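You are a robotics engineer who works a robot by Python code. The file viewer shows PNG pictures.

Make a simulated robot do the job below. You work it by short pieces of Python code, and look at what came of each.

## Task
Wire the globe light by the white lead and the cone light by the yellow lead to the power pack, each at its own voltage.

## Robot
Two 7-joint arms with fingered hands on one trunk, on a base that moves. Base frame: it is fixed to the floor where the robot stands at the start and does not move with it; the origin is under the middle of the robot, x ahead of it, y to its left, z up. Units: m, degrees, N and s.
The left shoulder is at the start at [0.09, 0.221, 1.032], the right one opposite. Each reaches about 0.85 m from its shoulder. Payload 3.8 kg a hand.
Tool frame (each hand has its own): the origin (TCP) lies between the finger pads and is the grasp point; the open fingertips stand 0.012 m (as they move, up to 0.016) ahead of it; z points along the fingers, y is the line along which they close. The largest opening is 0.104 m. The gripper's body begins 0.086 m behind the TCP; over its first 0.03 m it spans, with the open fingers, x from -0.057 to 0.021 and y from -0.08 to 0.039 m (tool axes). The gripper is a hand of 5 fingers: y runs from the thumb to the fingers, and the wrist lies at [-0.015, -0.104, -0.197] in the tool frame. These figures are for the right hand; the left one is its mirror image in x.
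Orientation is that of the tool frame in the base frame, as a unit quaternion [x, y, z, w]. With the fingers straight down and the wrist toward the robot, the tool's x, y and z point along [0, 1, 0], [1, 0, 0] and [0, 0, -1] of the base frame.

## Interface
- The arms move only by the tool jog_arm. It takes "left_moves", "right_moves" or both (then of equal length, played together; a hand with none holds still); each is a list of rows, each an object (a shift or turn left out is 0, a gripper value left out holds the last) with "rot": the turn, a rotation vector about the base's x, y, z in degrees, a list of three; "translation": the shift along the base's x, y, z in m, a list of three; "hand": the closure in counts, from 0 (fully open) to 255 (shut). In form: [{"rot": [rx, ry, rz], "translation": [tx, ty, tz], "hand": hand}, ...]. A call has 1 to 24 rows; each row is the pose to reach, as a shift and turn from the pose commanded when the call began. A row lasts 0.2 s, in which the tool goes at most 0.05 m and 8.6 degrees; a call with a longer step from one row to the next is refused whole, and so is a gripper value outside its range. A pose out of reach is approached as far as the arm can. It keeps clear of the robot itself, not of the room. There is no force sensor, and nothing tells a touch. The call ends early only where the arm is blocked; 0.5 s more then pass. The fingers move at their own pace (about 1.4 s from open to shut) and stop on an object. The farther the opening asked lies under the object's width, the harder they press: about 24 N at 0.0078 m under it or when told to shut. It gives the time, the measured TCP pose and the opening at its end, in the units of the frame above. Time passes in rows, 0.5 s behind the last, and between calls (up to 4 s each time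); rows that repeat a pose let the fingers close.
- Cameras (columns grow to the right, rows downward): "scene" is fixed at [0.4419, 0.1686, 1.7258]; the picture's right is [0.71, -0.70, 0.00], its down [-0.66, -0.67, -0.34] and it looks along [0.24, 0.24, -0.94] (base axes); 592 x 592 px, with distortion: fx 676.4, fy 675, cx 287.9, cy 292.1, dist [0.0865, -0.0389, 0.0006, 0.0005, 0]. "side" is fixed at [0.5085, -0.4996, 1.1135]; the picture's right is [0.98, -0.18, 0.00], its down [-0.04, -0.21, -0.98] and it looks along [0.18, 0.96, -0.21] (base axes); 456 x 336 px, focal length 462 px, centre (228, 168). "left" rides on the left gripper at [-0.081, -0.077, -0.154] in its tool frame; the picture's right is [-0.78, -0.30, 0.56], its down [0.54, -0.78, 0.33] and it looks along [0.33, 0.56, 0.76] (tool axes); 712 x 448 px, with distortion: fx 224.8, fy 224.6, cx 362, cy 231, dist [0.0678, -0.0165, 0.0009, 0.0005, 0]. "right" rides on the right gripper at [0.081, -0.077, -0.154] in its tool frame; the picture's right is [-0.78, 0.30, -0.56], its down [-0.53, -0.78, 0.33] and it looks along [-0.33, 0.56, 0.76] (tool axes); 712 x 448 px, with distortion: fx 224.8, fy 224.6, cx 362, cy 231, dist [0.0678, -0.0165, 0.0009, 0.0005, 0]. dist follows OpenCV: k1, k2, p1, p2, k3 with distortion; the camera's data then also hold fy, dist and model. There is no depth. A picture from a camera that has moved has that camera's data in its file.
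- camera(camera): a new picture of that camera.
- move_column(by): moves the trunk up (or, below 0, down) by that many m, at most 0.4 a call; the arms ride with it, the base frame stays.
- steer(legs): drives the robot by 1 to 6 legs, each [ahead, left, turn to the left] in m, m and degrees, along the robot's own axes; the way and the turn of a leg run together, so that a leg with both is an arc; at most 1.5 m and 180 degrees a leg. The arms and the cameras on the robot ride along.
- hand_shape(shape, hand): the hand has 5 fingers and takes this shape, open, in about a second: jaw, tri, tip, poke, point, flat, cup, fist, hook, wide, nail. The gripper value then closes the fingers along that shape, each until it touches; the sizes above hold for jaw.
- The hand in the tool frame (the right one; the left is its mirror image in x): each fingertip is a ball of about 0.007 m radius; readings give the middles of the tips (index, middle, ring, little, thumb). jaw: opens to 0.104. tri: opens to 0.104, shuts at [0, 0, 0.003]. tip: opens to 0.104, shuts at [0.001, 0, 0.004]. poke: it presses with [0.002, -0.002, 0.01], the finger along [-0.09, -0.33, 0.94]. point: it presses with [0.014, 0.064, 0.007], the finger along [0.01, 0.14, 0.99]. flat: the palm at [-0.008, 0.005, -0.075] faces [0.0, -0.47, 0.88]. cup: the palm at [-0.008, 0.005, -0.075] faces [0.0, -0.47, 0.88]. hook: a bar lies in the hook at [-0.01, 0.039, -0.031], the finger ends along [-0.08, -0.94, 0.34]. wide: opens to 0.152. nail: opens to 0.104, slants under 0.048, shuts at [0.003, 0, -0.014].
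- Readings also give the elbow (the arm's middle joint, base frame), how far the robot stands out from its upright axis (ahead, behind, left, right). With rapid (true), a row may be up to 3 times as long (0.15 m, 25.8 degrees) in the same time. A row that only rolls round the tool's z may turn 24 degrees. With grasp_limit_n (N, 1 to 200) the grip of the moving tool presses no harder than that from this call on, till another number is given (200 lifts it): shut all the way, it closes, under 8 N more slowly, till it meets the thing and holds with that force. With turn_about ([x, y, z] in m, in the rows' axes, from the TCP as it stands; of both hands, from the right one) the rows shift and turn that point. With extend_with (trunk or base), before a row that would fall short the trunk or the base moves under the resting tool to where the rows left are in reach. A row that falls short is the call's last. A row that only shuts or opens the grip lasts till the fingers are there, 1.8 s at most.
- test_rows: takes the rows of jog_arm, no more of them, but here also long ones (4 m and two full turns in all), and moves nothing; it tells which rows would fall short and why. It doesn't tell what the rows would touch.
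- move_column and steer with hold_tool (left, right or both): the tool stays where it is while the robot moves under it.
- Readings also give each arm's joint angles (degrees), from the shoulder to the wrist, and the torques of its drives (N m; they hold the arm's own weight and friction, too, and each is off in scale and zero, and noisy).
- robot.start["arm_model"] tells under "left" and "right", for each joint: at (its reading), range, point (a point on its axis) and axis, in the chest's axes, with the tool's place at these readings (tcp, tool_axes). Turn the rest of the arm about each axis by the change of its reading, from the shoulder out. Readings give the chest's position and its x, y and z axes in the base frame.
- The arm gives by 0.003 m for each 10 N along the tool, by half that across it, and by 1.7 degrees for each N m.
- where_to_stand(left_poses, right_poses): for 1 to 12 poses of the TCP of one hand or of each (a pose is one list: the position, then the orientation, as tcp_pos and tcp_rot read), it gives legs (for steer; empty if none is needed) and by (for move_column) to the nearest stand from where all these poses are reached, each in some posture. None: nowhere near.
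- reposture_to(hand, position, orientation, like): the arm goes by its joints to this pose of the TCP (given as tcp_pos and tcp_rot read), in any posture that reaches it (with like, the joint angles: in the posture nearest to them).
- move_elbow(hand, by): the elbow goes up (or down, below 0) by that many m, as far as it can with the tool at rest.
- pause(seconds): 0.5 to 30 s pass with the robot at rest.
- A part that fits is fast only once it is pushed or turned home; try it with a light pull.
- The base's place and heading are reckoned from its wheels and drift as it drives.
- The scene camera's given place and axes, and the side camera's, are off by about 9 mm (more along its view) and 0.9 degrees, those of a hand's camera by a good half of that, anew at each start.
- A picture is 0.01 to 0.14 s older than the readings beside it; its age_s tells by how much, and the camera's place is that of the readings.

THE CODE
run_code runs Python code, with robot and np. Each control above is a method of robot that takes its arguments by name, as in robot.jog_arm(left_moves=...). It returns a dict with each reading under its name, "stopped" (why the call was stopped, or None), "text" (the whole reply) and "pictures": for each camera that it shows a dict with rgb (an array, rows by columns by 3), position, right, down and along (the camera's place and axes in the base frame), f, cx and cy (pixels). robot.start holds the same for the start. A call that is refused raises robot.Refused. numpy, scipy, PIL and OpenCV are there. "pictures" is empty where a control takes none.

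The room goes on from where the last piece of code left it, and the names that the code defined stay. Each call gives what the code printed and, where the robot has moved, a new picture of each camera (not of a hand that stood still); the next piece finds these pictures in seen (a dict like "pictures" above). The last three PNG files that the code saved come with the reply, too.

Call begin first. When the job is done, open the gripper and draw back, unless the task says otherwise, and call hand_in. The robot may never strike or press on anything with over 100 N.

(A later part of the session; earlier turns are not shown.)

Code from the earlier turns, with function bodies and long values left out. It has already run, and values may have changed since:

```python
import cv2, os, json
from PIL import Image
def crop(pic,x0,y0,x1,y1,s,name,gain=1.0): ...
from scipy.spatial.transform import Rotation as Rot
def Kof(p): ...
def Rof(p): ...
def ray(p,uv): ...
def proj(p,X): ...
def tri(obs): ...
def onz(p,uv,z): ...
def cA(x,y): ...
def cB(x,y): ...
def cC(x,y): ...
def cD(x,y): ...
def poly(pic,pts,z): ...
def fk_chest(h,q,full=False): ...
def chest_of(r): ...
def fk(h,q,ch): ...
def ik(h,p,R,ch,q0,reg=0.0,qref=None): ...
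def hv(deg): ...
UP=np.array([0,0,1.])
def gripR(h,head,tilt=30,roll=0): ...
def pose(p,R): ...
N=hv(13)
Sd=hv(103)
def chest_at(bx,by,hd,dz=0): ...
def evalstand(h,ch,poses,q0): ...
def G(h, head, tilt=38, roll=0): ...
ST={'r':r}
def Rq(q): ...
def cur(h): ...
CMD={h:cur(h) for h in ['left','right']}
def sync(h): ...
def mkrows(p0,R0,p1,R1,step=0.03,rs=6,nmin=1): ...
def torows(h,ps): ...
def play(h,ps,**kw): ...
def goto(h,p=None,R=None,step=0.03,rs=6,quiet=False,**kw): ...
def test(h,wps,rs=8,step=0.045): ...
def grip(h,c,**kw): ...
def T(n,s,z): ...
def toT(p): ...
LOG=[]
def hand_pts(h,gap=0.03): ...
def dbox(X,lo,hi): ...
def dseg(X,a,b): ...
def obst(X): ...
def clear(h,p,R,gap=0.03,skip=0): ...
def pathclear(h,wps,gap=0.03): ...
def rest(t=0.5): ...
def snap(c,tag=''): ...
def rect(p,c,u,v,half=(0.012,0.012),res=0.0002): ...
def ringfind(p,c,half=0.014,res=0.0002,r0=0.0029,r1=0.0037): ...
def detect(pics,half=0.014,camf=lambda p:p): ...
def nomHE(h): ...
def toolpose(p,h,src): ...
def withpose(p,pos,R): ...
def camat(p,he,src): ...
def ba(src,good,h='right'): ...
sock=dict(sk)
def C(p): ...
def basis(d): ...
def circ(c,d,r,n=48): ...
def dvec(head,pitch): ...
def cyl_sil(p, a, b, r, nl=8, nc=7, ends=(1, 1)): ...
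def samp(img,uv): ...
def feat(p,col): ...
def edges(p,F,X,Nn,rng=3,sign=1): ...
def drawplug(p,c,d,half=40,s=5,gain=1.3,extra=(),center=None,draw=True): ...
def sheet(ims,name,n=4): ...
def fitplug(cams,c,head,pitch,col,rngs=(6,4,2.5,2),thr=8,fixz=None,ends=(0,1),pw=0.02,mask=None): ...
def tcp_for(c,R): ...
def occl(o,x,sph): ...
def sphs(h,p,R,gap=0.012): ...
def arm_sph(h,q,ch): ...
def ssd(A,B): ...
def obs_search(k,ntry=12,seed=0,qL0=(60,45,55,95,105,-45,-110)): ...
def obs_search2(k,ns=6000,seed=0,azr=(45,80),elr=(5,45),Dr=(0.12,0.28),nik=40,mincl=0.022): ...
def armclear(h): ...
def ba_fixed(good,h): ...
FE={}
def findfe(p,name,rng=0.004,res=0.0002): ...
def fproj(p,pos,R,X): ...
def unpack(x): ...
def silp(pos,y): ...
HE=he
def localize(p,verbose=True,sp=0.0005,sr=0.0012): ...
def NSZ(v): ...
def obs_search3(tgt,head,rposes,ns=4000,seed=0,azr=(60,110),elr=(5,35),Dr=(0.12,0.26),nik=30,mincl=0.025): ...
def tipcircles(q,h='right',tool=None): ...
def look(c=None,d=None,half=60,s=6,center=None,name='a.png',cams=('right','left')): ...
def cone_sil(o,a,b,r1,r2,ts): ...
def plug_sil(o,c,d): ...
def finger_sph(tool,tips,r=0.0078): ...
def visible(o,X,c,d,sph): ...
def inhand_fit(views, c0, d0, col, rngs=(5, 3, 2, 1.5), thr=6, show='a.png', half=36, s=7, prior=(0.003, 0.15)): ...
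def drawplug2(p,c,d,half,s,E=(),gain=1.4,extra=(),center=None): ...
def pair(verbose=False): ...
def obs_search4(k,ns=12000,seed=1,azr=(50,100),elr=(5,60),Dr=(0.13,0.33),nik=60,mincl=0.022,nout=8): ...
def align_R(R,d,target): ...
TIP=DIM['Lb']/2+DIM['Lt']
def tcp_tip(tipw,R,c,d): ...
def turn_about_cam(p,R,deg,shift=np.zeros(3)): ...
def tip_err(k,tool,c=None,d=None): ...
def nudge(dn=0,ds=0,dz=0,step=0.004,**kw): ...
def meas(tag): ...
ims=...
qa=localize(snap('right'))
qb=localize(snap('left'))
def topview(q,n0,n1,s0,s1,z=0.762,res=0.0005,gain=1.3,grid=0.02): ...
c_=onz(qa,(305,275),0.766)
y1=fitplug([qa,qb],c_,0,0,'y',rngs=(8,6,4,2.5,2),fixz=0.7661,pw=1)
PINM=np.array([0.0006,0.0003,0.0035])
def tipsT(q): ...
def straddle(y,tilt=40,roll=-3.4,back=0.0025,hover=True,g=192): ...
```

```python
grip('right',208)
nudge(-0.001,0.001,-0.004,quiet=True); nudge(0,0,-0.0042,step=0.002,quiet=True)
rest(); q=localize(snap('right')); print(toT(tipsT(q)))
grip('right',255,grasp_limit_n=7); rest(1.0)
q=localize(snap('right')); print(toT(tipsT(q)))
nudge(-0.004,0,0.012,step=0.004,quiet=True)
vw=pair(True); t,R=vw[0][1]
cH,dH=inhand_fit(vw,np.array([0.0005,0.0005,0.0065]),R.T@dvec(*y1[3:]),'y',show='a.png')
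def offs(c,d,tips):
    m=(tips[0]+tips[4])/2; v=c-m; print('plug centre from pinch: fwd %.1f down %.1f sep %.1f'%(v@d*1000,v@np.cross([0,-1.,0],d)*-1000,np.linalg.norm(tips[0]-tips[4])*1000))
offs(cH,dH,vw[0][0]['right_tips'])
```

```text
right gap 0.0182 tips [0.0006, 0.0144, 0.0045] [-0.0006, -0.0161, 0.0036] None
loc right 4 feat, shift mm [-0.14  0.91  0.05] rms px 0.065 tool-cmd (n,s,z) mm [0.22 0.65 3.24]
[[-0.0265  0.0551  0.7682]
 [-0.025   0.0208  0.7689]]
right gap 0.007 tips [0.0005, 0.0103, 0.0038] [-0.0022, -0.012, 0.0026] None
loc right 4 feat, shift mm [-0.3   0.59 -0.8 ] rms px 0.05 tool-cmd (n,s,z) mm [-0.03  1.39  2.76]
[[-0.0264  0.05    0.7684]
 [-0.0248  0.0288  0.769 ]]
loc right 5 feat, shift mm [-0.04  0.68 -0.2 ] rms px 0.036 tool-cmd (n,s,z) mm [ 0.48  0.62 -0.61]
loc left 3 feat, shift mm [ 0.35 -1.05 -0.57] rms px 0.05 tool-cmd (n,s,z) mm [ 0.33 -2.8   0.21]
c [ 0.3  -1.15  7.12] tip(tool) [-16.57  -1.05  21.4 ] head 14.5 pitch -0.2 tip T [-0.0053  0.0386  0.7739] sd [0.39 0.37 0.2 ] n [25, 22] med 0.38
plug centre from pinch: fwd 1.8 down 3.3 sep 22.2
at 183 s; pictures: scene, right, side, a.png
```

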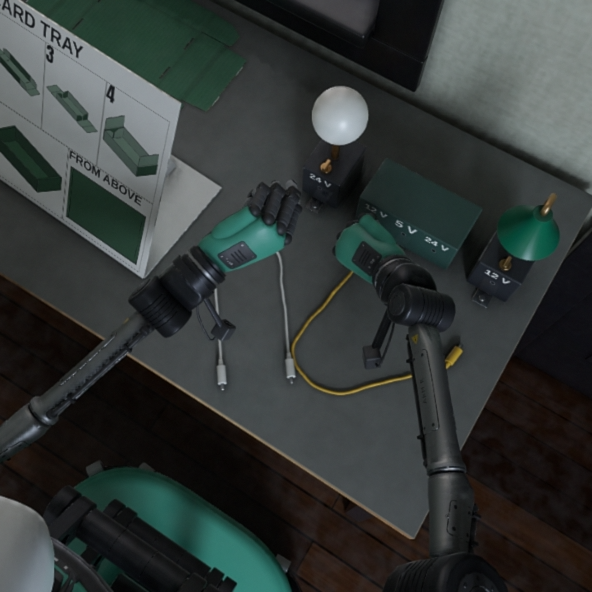

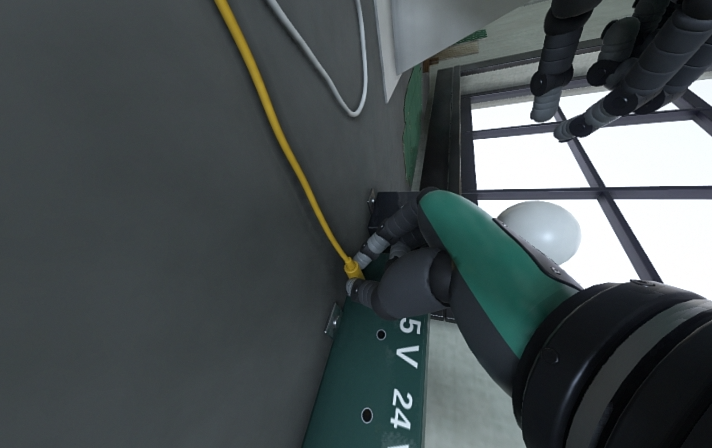

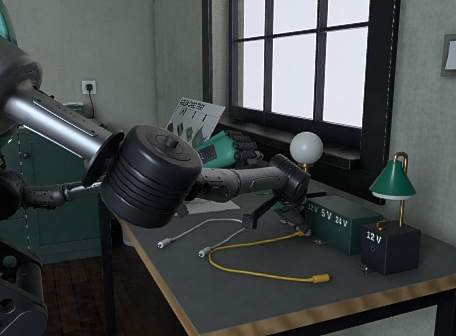

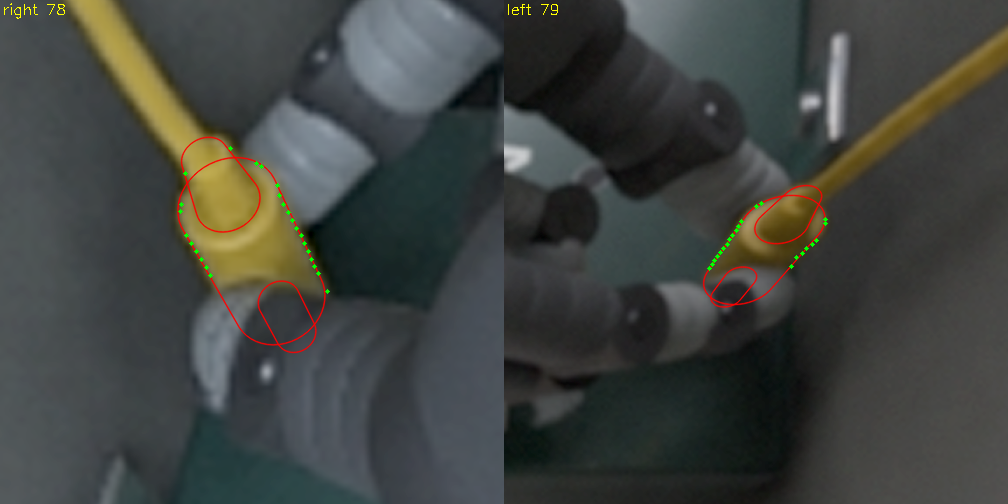

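```python
LFIX={'q':qb}
def left_static(p):
    q0=LFIX['q']; q=withpose(p,q0['position'],Rof(q0))
    o=[(nm,findfe(q,nm,0.003)) for nm in FE]; o=[(nm,x[0]) for nm,x in o if x]
    if o:
        e=np.array([u-proj(q,FE[nm][0]) for nm,u in o]); q['res']=np.median(e,0)
    else: q['res']=np.array([np.nan,np.nan])
    return q
def pair2(wait=0.0):
    if wait: rest(wait)
    qr=localize(snap('right'),False); ql=left_static(snap('left')); return [(qr,qr['tool']),(ql,qr['tool'])]
def measure(k,col,show=None,wait=0.5):
    global cH,dH,vw
    vw=pair2(wait); import io,contextlib
    with contextlib.redirect_stdout(io.StringIO()) as b: c2,d2=inhand_fit(vw,cH,dH,col,show=show,rngs=(3,2,1.5))
    txt=b.getvalue(); t,R=vw[0][1]; e=NSZ(t+R@(c2+d2*TIP)-sock[k]); dw=R@d2; ec=NSZ(t+R@c2-sock[k])
    print('tip',np.round(e*1000,2),'ctr',np.round(ec*1000,2),'yaw %.1f pitch %.1f'%(np.degrees(np.arctan2(dw@Sd,dw@N)),np.degrees(np.arcsin(dw[2]))),'| c',np.round(c2*1000,1),'| arm err',np.round(NSZ(t-CMD['right'][0])*1000,1),txt[txt.find(' n ['):].strip(),'Lres',np.round(vw[1][0]['res'],2),'gap',ST['r']['right_finger_gap'])
    cH,dH=c2,d2; return e
grip('right',255,grasp_limit_n=12)
Rins=align_R(CMD['right'][1],dH,N)
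goto('right',tcp_tip(sock['p12']-0.008*N,Rins,cH,dH),Rins,step=0.008,quiet=True)
e=measure('p12','y')
for it in range(4):
    nudge(min(0.003,-0.002-e[0]),-e[1]*0.8,-e[2]*0.8,quiet=True); e=measure('p12','y',show='a.png')
    if np.hypot(e[1],e[2])<0.0005 and e[0]>-0.003: break
```

```text
right gap 0.006 tips [0.0005, 0.0103, 0.0038] [-0.0014, -0.0118, 0.0031] None
tip [-7.19 -0.83  0.43] ctr [-29.29  -0.76   0.5 ] yaw -0.2 pitch -0.2 | c [ 0.3 -1.2  7.1] | arm err [ 0.8 -0.8  0.5] n [0, 0] med 0.0 Lres [-0.07 -0.  ] gap 0.0001
tip [-5.08  0.32 -0.09] ctr [-27.18   0.39  -0.  ] yaw -0.2 pitch -0.2 | c [ 0.3 -1.2  7.1] | arm err [-0.1 -0.3  0.4] n [0, 0] med 0.0 Lres [0.01 0.01] gap 0.0001
tip [-2.04  0.   -1.05] ctr [-24.14   0.1   -0.97] yaw -0.2 pitch -0.2 | c [ 0.3 -1.2  7.1] | arm err [-0.  -0.3 -0.7] n [0, 0] med 0.0 Lres [-0.08 -0.04] gap 0.0001
tip [-1.82 -0.16 -0.41] ctr [-23.92  -0.05  -0.32] yaw -0.3 pitch -0.2 | c [ 0.3 -1.2  7.1] | arm err [ 0.2 -0.4 -0.9] n [0, 0] med 0.0 Lres [-0.07 -0.02] gap 0.0001
at 192 s; pictures: scene, right, side, a.png
```

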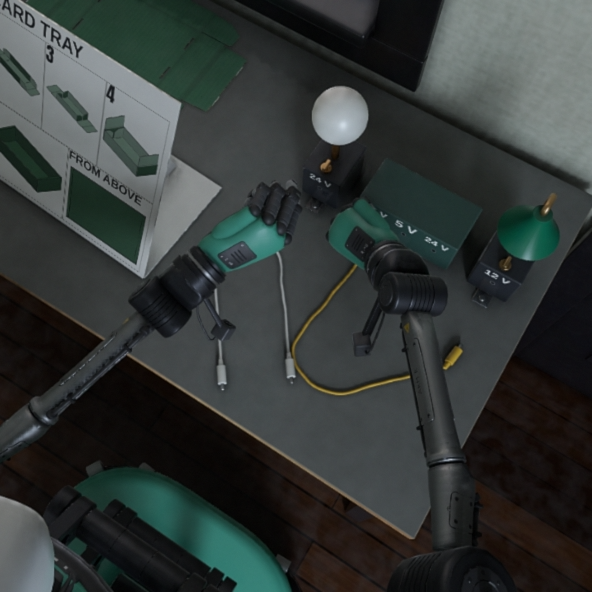

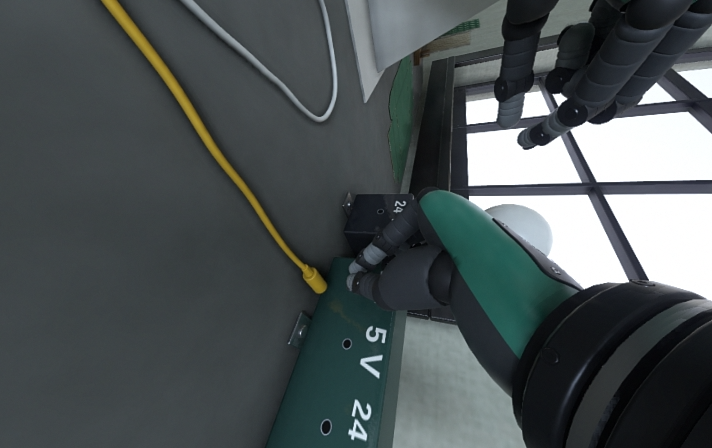

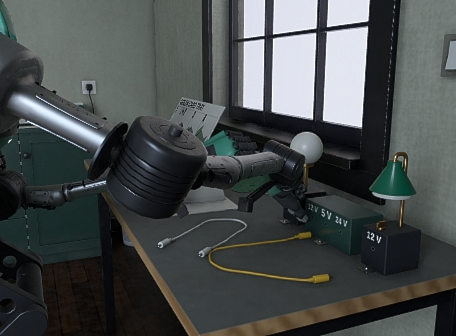

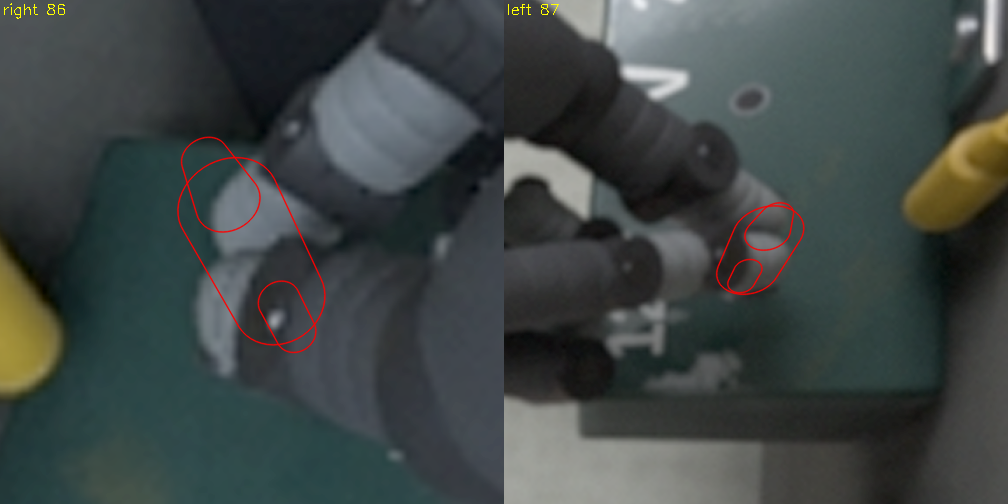

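```python
grip('right',190,grasp_limit_n=200)
wp=(T(-0.14,0.05,0.82),G('right',13,20))
print([ssd(sphs('right',p_,R_,0.1),sphs('left',*CMD['left'],0.01)) for p_,R_ in mkrows(*CMD['right'],*wp)])
nudge(-0.04,-0.01,0.01,step=0.02,quiet=True)
goto('right',T(-0.14,0.03,0.82),G('right',13,20))
ims=[]
def zoomtips(q,half=70,s=6,gain=1.8):
    t,R=q['right_pose']; tp=q['right_tips']; ctr=t+R@(tp[0]+tp[4])/2
    return drawplug(q,ctr,N,half,s,gain,extra=tipcircles(q),center=ctr,draw=False)
grip('right',222); rest(); ims.append(zoomtips(left_static(snap('left'))))
r=robot.hand_shape(shape='nail',hand='right'); ST['r']=r; grip('right',222); rest(); ims.append(zoomtips(left_static(snap('left'))))
sheet(ims,'a.png',2)
```

```text
right gap 0.0266 tips [0.0003, 0.0198, 0.0044] [0.0001, -0.0205, 0.0039] None
[np.float64(0.03372657768404835), np.float64(0.024929524502757375), np.float64(0.019254697643632586), np.float64(0.00844257091064123)]
right at [0.7258 0.3542 0.8209] err mm [ 1.1 -2.1  0.9] deg [0.2  0.32 0.22] q [66.5, 38.5, -69.2, 89.2, -97.9, 51.1, 124.0] elbow [0.5058, -0.0298, 1.0238] gap 0.0266
right gap 0.0138 tips [0.0012, 0.009, 0.0025] [-0.0006, -0.0087, 0.0009] None
right gap 0.014 tips [0.0032, 0.0145, -0.0138] [0.0028, -0.0149, -0.0147] None
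at 202 s; pictures: scene, right, side, a.png
```

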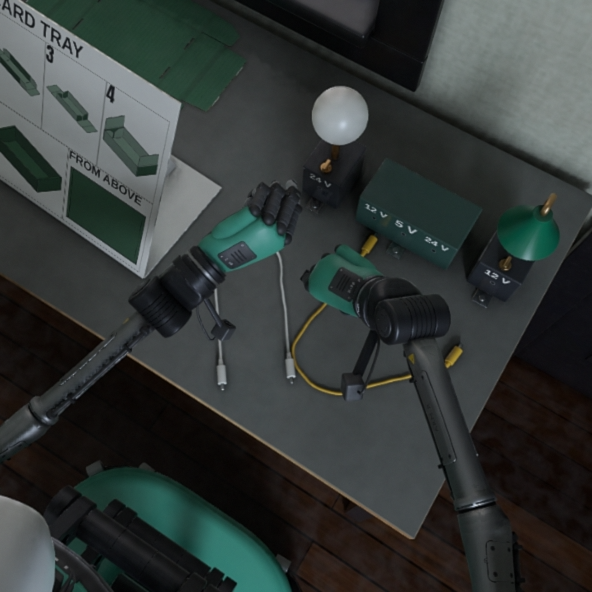

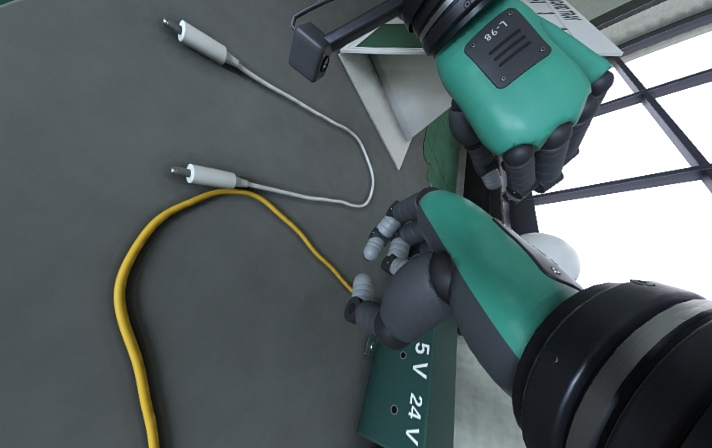

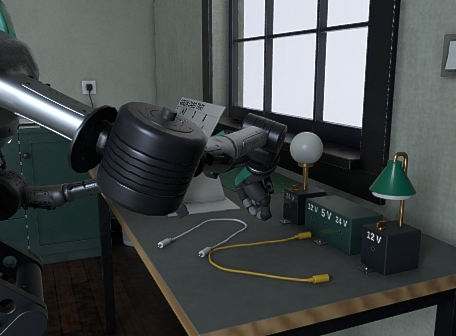

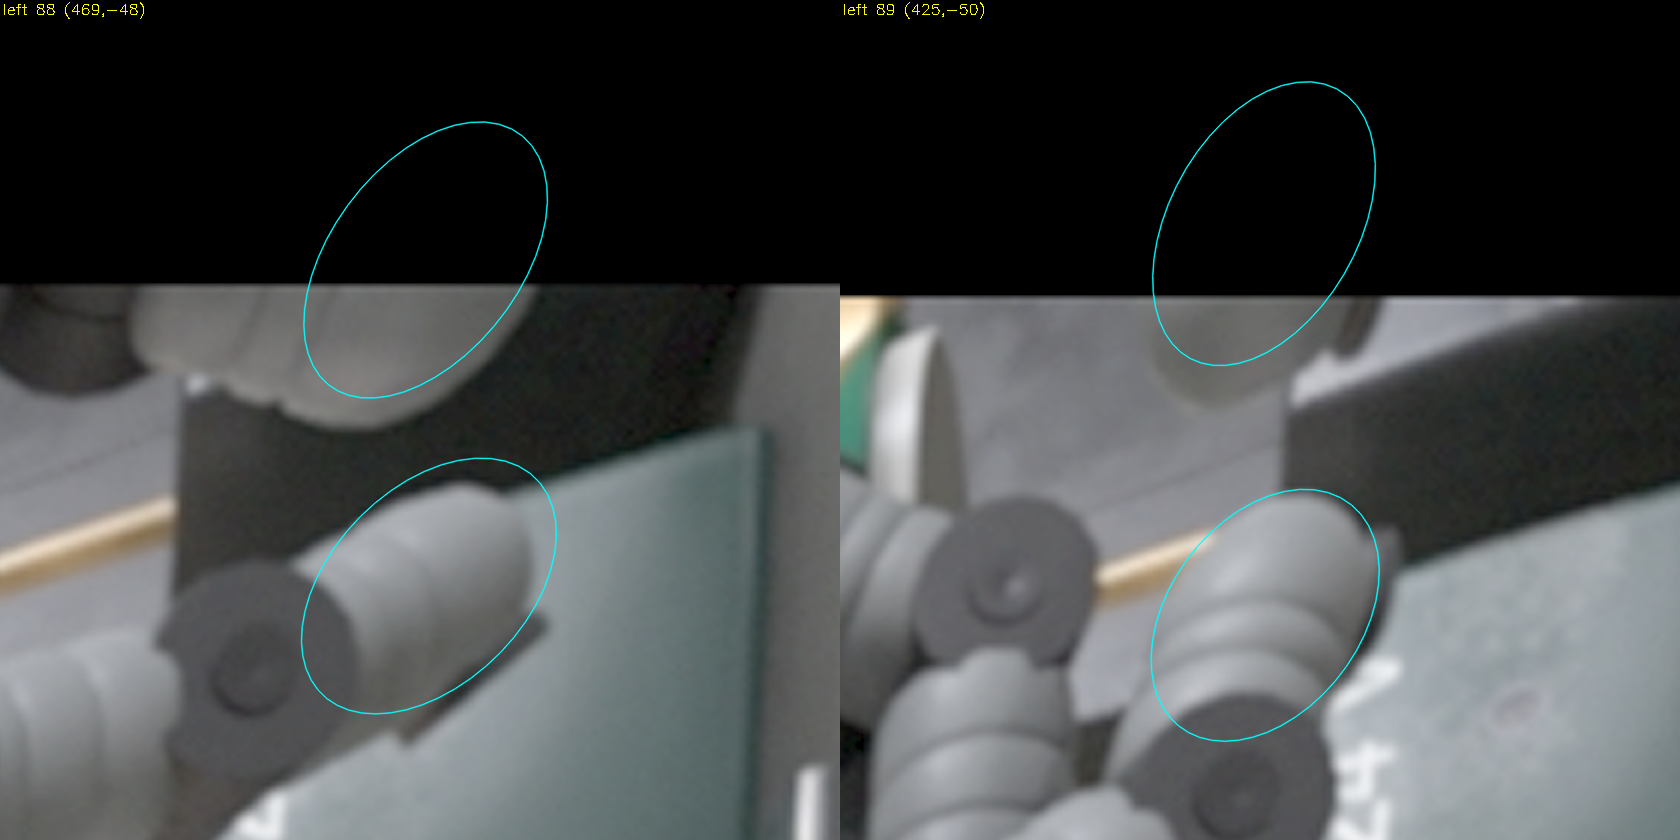

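```python
goto('right',T(-0.09,0.0,0.86),G('right',13,38),quiet=True)
r=robot.hand_shape(shape='tip',hand='right'); ST['r']=r; grip('right',192); rest()
qa=localize(snap('right')); qb=left_static(snap('left'))
y1=fitplug([qa,qb],y1[:3],14,0,'y',rngs=(10,6,4,2.5,2),fixz=0.7661,pw=1)
sheet([drawplug(q,y1[:3],dvec(*y1[3:])) for q in (qa,qb)],'a.png')
LP1=(T(-0.17,0.2,1.0),CMD['left'][1]); LP2=(T(-0.2,0.26,1.08),G('left',13,38))
print(pathclear('left',[LP1,LP2],0.01)); test('left',[LP1,LP2])
```

```text
right gap 0.0223 tips [0.001, 0.0152, 0.0029] [0.0002, -0.0176, 0.0021] None
loc right 8 feat, shift mm [ 0.07 -0.05 -0.58] rms px 0.051000000000000004 tool-cmd (n,s,z) mm [-0.2   0.96 -1.02]
fit [ 0.8341  0.3909  0.7662 13.9901 -0.1989] T [-0.0256  0.0391  0.7662] med res 0.15 n 49
{'table': 0.044, 'pack': 0.14, 'gbox': 0.117, 'cbox': 0.268, 'knobs': 0.117, 'globe': 0.089, 'cone': 0.254, 'sign': 0.067}
every row is in reach
left fingertips at the last pose, as now bent (base frame): [[0.62, 0.557, 1.076], [0.593, 0.566, 1.123], [0.6, 0.571, 1.14], [0.604, 0.573, 1.151], [0.615, 0.579, 1.078]]
at 207 s; pictures: scene, right, side, a.png
```

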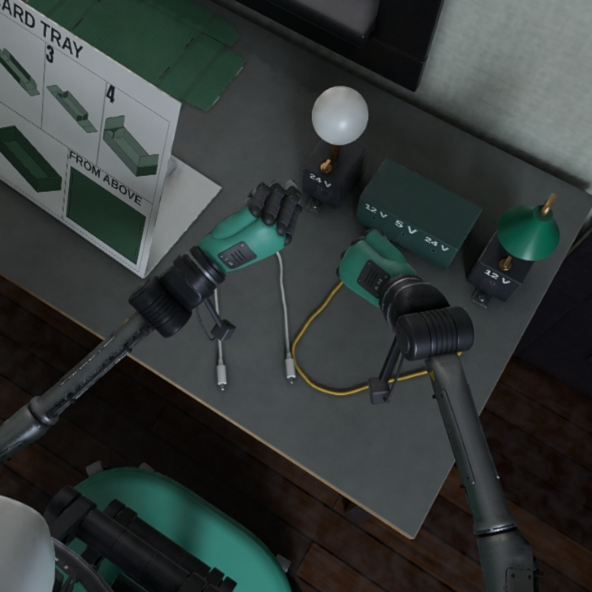

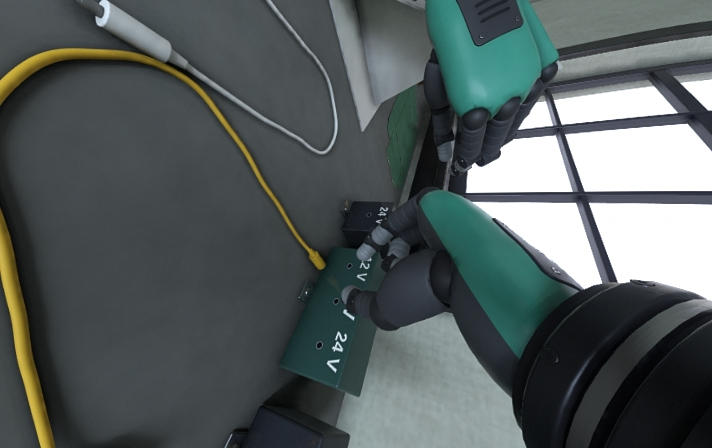

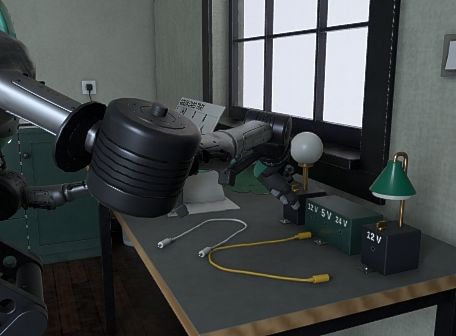

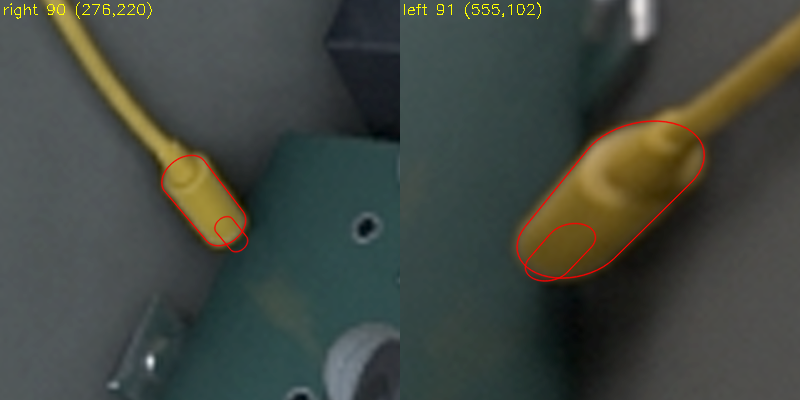

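```python
goto('left',*LP1,quiet=True); goto('left',*LP2); print(armclear('left'))
def pinch_up(y,lift=0.012,force=5,back=0.003,tilt=40,col='y'):
    q,e=straddle(y,tilt=tilt,back=back,g=196)
    grip('right',208)
    nudge(0,0,-0.004-e[2],quiet=True); nudge(0,0,-0.004,step=0.002,quiet=True)
    grip('right',255,grasp_limit_n=force); rest(1.0)
    q=localize(snap('right'),False); print('tips',toT(tipsT(q)))
    nudge(-0.002,0,lift,step=0.004,quiet=True); rest(); q=localize(snap('right'),False); t,R=q['tool']
    c,d=inhand_fit([(q,q['tool'])],PINM+R.T@(back*hv(y[3])-0.003*UP),R.T@dvec(y[3],0),col,show='a.png',prior=(0.0008,0.03))
    offs(c,d,q['right_tips']); return c,d,q
cH,dH,q=pinch_up(y1)
Image.fromarray(topview(q,-0.3,0.0,-0.06,0.28)).save('b.png')
```

```text
left at [0.6146 0.5692 1.0801] err mm [0.1 2.3 0.1] deg [-0.08 -0.08 -0.03] q [62.5, 62.1, -31.2, 119.3, 90.4, -69.5, -54.8] elbow [0.2371, 0.7826, 1.0792] gap 0.01
{}
clear {'table': 0.011, 'pack': 0.016, 'gbox': 0.046, 'cbox': 0.109, 'knobs': 0.075, 'globe': 0.097, 'cone': 0.089, 'sign': 0.225}
right gap 0.0236 tips [-0.0002, 0.019, 0.0031] [-0.0002, -0.0214, 0.0033] None
pinch err [ 0.7 -0.4 -1.3]
right gap 0.0192 tips [0.0019, 0.0131, 0.0026] [-0.0004, -0.0133, 0.0018] None
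right gap 0.0061 tips [0.0011, 0.0116, 0.004] [-0.0017, -0.0107, 0.0026] None
tips [[-0.0289  0.0504  0.7681]
 [-0.0274  0.028   0.7696]]
c [0.14 0.47 7.68] tip(tool) [-16.93   0.3   21.71] head 13.2 pitch 0.5 tip T [-0.0055  0.0398  0.7761] sd [0.66 0.84 0.65] n [25] med 0.28
plug centre from pinch: fwd 2.6 down 3.6 sep 23.7
at 220 s; pictures: scene, right, left, side, a.png, b.png
```

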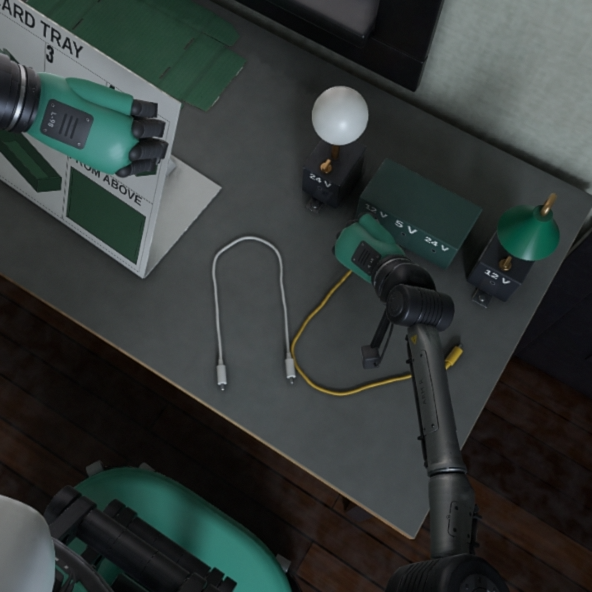

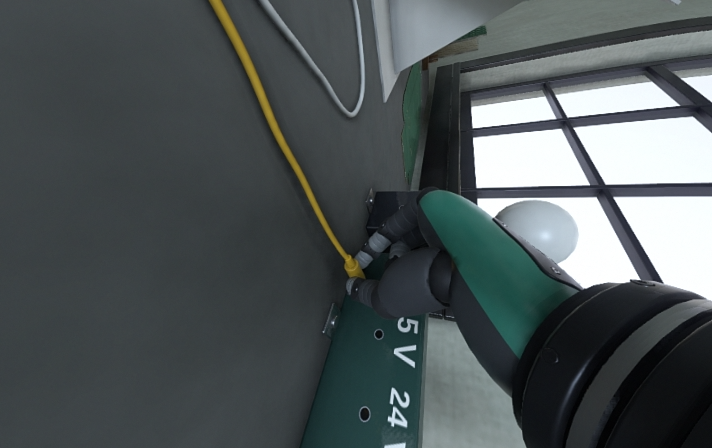

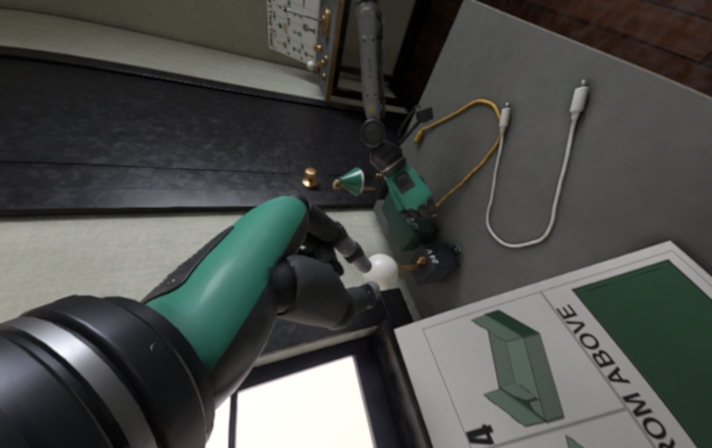

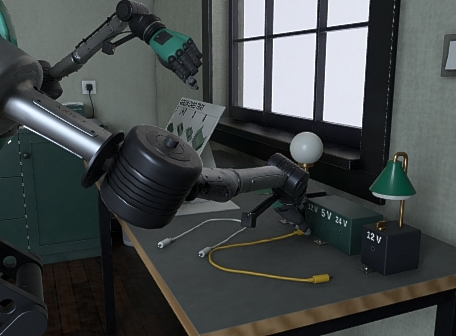

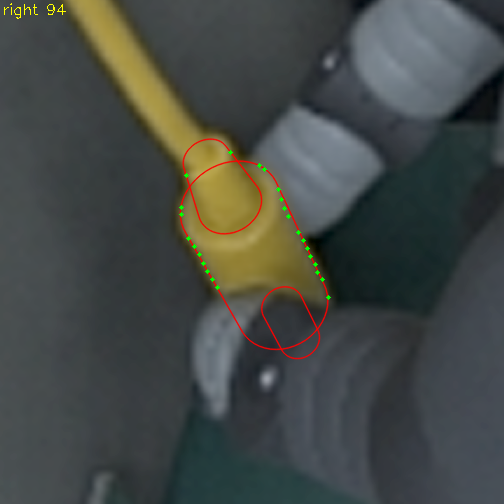

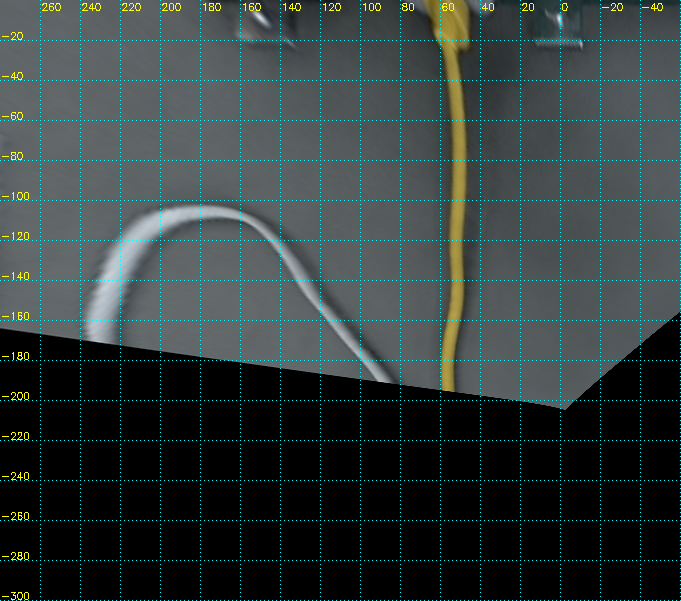

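```python
def pinchpose(pt,head,c,d,tilt=40,roll=0,fwd=0.003):
    # tool pose that puts the plug's axis point under the pinch at pt, plug level
    R=align_R(G('right',head,tilt,roll),d,hv(head)); return pt-R@(c-d*fwd),R
def track(col,show='a.png',prior=(0.001,0.04),wait=0.5,rngs=(4,2.5,1.5)):
    global cH,dH
    if wait: rest(wait)
    q=localize(snap('right'),False)
    cH,dH=inhand_fit([(q,q['tool'])],cH,dH,col,show=show,prior=prior,rngs=rngs); offs(cH,dH,q['right_tips'])
    t,R=q['tool']; print('plug ctr T',toT(t+R@cH),'gap',ST['r']['right_finger_gap']); return q
wps=[pinchpose(T(-0.07,0.08,0.782),35,cH,dH),pinchpose(T(-0.132,0.133,0.782),58,cH,dH)]
print(pathclear('right',wps,0.012)); test('right',wps)
for w_ in wps: goto('right',*w_,step=0.012,rs=4)
q=track('y')
Image.fromarray(topview(q,-0.22,-0.06,0.04,0.24,res=0.00025,grid=0.01)).save('b.png')
```

```text
{'table': 0.013, 'pack': 0.026, 'gbox': 0.047, 'cbox': 0.118, 'knobs': 0.072, 'globe': 0.094, 'cone': 0.092, 'sign': 0.129}
every row is in reach
right fingertips at the last pose, as now bent (base frame): [[0.701, 0.464, 0.784], [0.698, 0.432, 0.835], [0.704, 0.437, 0.852], [0.707, 0.441, 0.863], [0.721, 0.453, 0.786]]
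right at [0.7791 0.4185 0.7871] err mm [-1.4 -0.8 -0.9] deg [0.11 0.19 0.01] q [62.6, 23.4, -63.3, 64.3, -82.8, 47.3, 71.0] elbow [0.514, 0.0412, 0.9951] gap 0.0055
right at [0.7098 0.4582 0.7892] err mm [1.  1.5 1.2] deg [-0.02  0.22 -0.18] q [63.4, 18.0, -63.9, 61.6, -76.3, 62.0, 53.9] elbow [0.5126, 0.0695, 0.9909] gap 0.0055
c [-0.49  0.46  8.67] tip(tool) [-17.83   0.68  22.36] head 58.8 pitch 1.0 tip T [-0.1122  0.153   0.7831] sd [0.75 1.55 0.65] n [25] med 0.38
plug centre from pinch: fwd 3.1 down 4.1 sep 23.9
plug ctr T [-0.1276  0.1371  0.7827] gap 0.0055
at 225 s; pictures: scene, right, side, a.png, b.png
```

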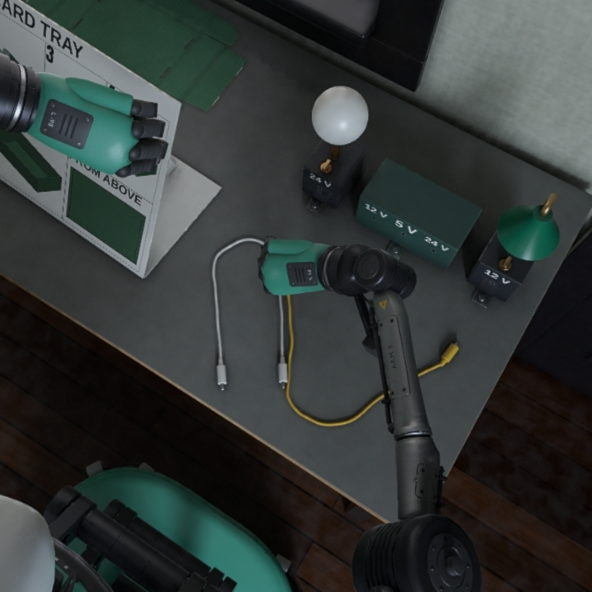

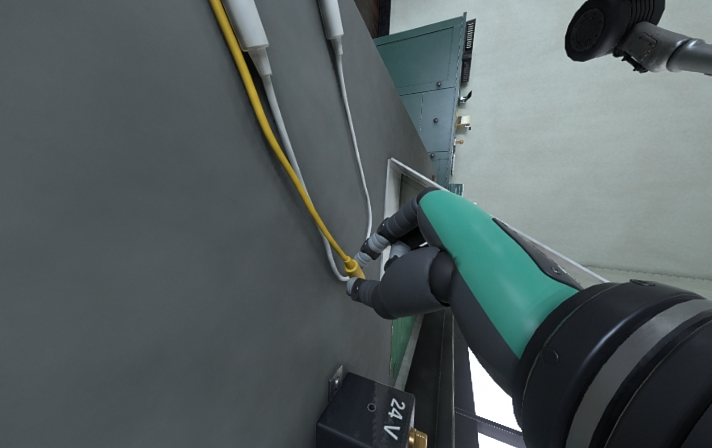

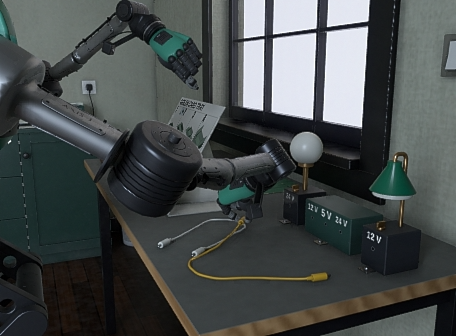

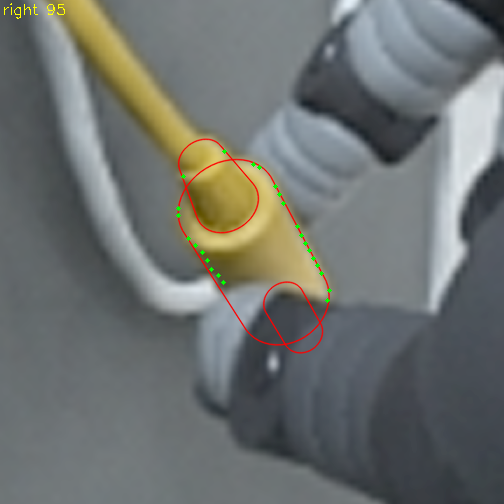

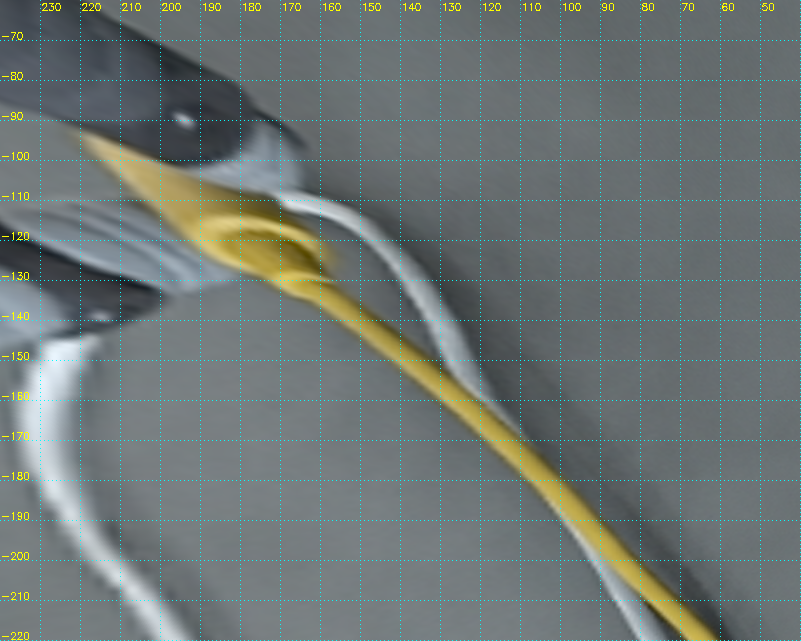

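```python
nudge(-0.003,0.0,-0.0115,quiet=True); q=track('y',show=None)
r=robot.jog_arm(right_moves=[{'translation':[0,0,0]}],grasp_limit_n=3); ST['r']=r
ims=[]
for i in range(3):
    nudge(0,0,-0.0025,step=0.00125,quiet=True); q=track('y',show=None); print(toT(tipsT(q))); t,R=q['tool']
    ims.append(drawplug2(q,t+R@cH,R@dH,36,7))
sheet(ims,'a.png',3)
```

```text
c [-0.72  0.52  8.99] tip(tool) [-18.03   0.68  22.73] head 58.7 pitch 0.8 tip T [-0.1156  0.1519  0.7705] sd [0.53 0.9  0.49] n [25] med 0.19
plug centre from pinch: fwd 3.5 down 4.2 sep 23.9
plug ctr T [-0.131   0.1361  0.7702] gap 0.0055
c [-1.21  0.82  8.66] tip(tool) [-18.51   1.7   22.38] head 60.6 pitch 0.9 tip T [-0.1163  0.1533  0.7692] sd [0.51 0.98 0.46] n [24] med 0.33
plug centre from pinch: fwd 3.5 down 3.8 sep 24.2
plug ctr T [-0.1312  0.137   0.7689] gap 0.0055
[[-0.1422  0.1412  0.771 ]
 [-0.1236  0.1262  0.7743]]
c [-2.32  0.3   9.04] tip(tool) [-21.17   1.69  20.5 ] head 61.8 pitch 8.1 tip T [-0.1152  0.1525  0.7704] sd [0.57 1.13 0.52] n [23] med 0.34
plug centre from pinch: fwd 4.1 down 2.7 sep 22.6
plug ctr T [-0.1296  0.1361  0.7673] gap 0.0011
[[-0.1403  0.1396  0.7678]
 [-0.1236  0.1247  0.771 ]]
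c [-2.44  0.26  9.25] tip(tool) [-21.17   1.12  20.94] head 60.4 pitch 7.8 tip T [-0.1143  0.1526  0.7698] sd [0.49 0.91 0.57] n [22] med 0.21
plug centre from pinch: fwd 4.3 down 2.7 sep 22.6
plug ctr T [-0.1291  0.1365  0.7668] gap 0.0012
[[-0.1399  0.1399  0.7674]
 [-0.1233  0.125   0.7705]]
at 230 s; pictures: scene, right, side, a.png
```

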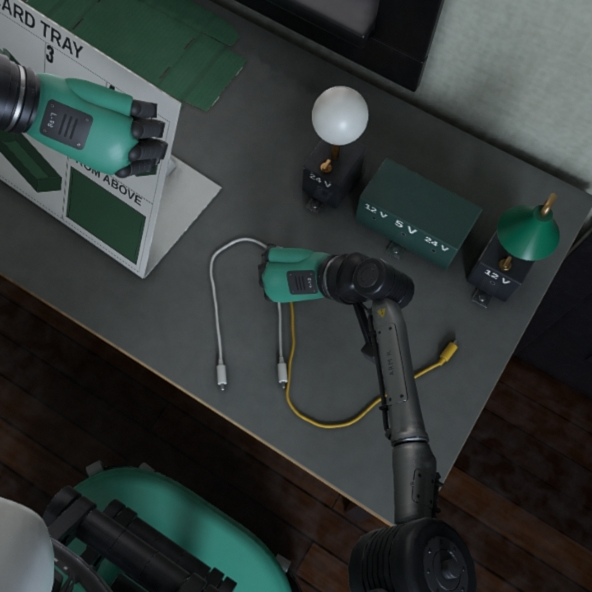

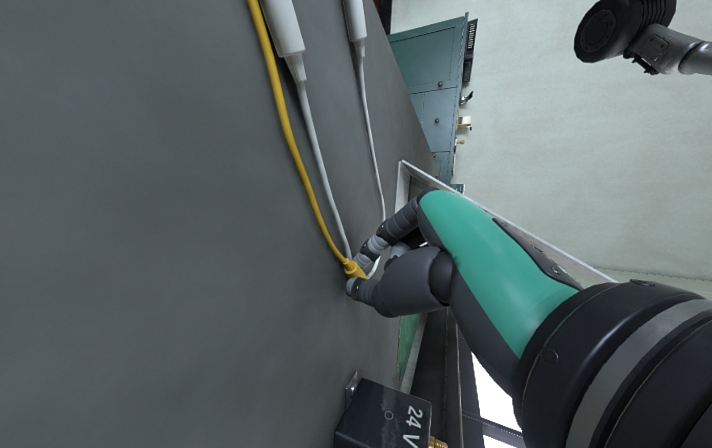

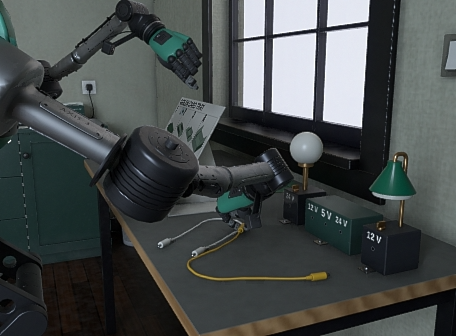

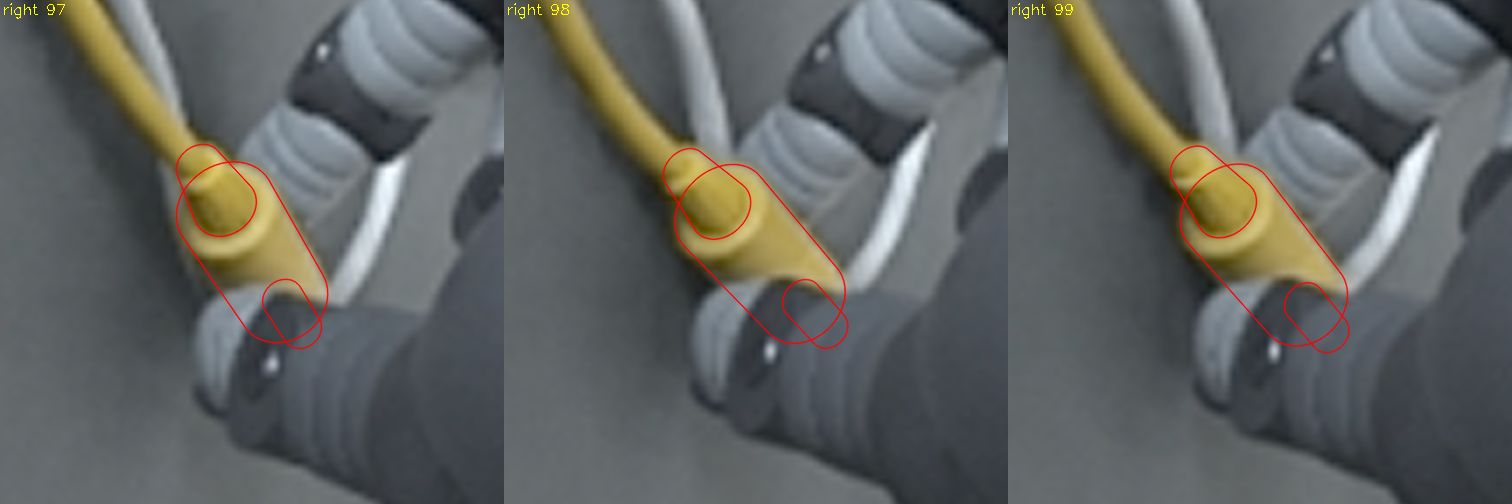

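```python
r=robot.hand_shape(shape='point',hand='left'); ST['r']=r; print(r['left_fingertips'],r['left_finger_gap'])
rest(); p=snap('left'); crop(p,200,120,460,340,4,'a.png',1.6)
LT=np.array(ST['r']['left_fingertips'][0])
def point_pts():
    L=[((LT[0],LT[1],LT[2]),.007)]+[((LT[0],LT[1]-0.14*a,LT[2]-0.99*a),.008+0.05*a) for a in (0.015,0.03,0.045,0.06,0.075,0.09)]
    q,rr=hand_pts('left',0.0); keep=list(range(7,len(q)))
    L+=[((-0.005,-0.02,-0.04),.012),((-0.005,-0.04,-0.055),.014),((0,0.0,-0.035),.011)]
    return np.r_[np.array([l[0] for l in L]),q[keep]],np.r_[[l[1] for l in L],rr[keep]]
def station(ball,head,cross=40,pitch=12,roll=30):
    f=hv(head+180+cross)*np.cos(np.radians(pitch))+UP*np.sin(np.radians(pitch))
    x=-(UP-f*(UP@f)); x/=np.linalg.norm(x)           # index side up
    Rw=np.stack([x,np.cross(f,x),f],1)
    fl=np.array([0,0.14,0.99]);fl/=np.linalg.norm(fl); Rl=np.stack([[1,0,0],np.cross(fl,[1,0,0]),fl],1)
    R=Rw@Rl.T
    Ra=Rot.from_rotvec(f*np.radians(roll)).as_matrix()@R; Rb=Rot.from_rotvec(-f*np.radians(roll)).as_matrix()@R
    R=Ra if (Ra@[0,-1,0])[2]*np.sign(roll)>(Rb@[0,-1,0])[2]*np.sign(roll) else Rb
    return ball-R@LT,R
ch=chest_of(ST['r']); pq,pr_=point_pts()
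for n_,s_,z_,hd,cr,pi,ro in [(-0.13,0.03,0.87,55,40,12,30),(-0.13,0.03,0.87,55,30,10,30),(-0.13,0.0,0.87,45,35,10,25),(-0.13,0.03,0.88,55,30,10,10),(-0.13,0.03,0.86,55,30,5,40)]:
    ball=T(n_,s_,z_); pL,RL=station(ball,hd,cr,pi,ro); SL=(pL+pq@RL.T,pr_)
    Rr=G('right',hd,40); SR=sphs('right',ball+0.013*UP-Rr@PINM,Rr,0.009)
    print((n_,s_,z_,hd,cr,pi,ro),'hh',round(ssd(SL,SR),4),round(ssd((SL[0][3:],SL[1][3:]),SR),4),{k:round(float((v-pr_).min()),3) for k,v in obst(SL[0]).items() if (v-pr_).min()<0.08})
    o=pL+RL@HE['left'][0]; w=o-ball-0.013*UP; print('   cam',toT(o),'az',np.degrees(np.arctan2(w@hv(hd+90),-w@hv(hd))).round(),'el',np.degrees(np.arcsin(w[2]/np.linalg.norm(w))).round(),'wrist',toT(pL+RL@[0.015,-0.104,-0.197]))
    for q0 in (ST['r']['left_joint angles'],[30,30,-30,100,-90,60,100]):
        q,e,m=ik('left',pL,RL,ch,np.array(q0,float)); print('   ',np.round(q),round(e,2),round(m),toT(fk('left',q,ch)[2][3]))
```

```text
[[-0.0142, 0.064, -0.0009], [0.0093, -0.0082, -0.0517], [0.0237, -0.0091, -0.0593], [0.0376, -0.0112, -0.0628], [-0.0186, 0.0326, -0.028]] 0.0001
(-0.13, 0.03, 0.87, 55, 40, 12, 30) hh 0.0032 0.0247 {'table': 0.038, 'sign': -0.035}
   cam [-0.167   0.232   0.9474] az 122.0 el 17.0 wrist [-0.2307  0.269   0.8669]
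    [ 29.  20. -31.  81. 113. -49.  35.] 0.0 43 [-0.5353  0.3923  0.8941]
    [  77.   38. -108.   81.   34.   36.  156.] 0.0 16 [-0.4289  0.461   1.0476]
(-0.13, 0.03, 0.87, 55, 30, 10, 30) hh 0.0032 0.0246 {'table': 0.041, 'sign': -0.054}
   cam [-0.1322  0.2327  0.9542] az 131.0 el 19.0 wrist [-0.1877  0.2828  0.8747]
    [ 35.  16. -26.  70. 109. -65.  33.] 0.0 39 [-0.5038  0.3711  0.9047]
    [  88.   30. -124.   70.   36.   51.  162.] 0.0 10 [-0.3986  0.4289  1.0818]
(-0.13, 0.0, 0.87, 45, 35, 10, 25) hh 0.0032 0.0255 {'table': 0.037, 'sign': -0.023}
   cam [-0.1241  0.205   0.9482] az 124.0 el 18.0 wrist [-0.1692  0.2562  0.8631]
    [ 39.  10. -27.  61. 110. -70.  24.] 0.0 33 [-0.4834  0.3431  0.9124]
    [  84.   23. -121.   61.   33.   56.  162.] 0.0 10 [-0.3907  0.397   1.0628]
(-0.13, 0.03, 0.88, 55, 30, 10, 10) hh 0.0032 0.0271 {'table': 0.015, 'sign': -0.046}
   cam [-0.1679  0.2389  0.9355] az 122.0 el 11.0 wrist [-0.1967  0.2769  0.8373]
    [ 32.   9. -19.  65. 112. -67.   7.] 0.0 32 [-0.5153  0.3418  0.8917]
    [ 65.  32. -91.  65.  13.  51. 152.] 0.0 20 [-0.4365  0.4333  1.0011]
(-0.13, 0.03, 0.86, 55, 30, 5, 40) hh 0.0032 0.0214 {'table': 0.048, 'sign': -0.06}
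   cam [-0.1143  0.2192  0.9701] az 137.0 el 27.0 wrist [-0.1784  0.2805  0.9064]
    [ 40.  21. -34.  73. 108. -64.  47.] 0.0 44 [-0.4873  0.3943  0.9241]
    [  98.   26. -136.   73.   40.   49.  172.] 0.0 0 [-0.3854  0.415   1.1251]
at 233 s; pictures: scene, left, side, a.png
```

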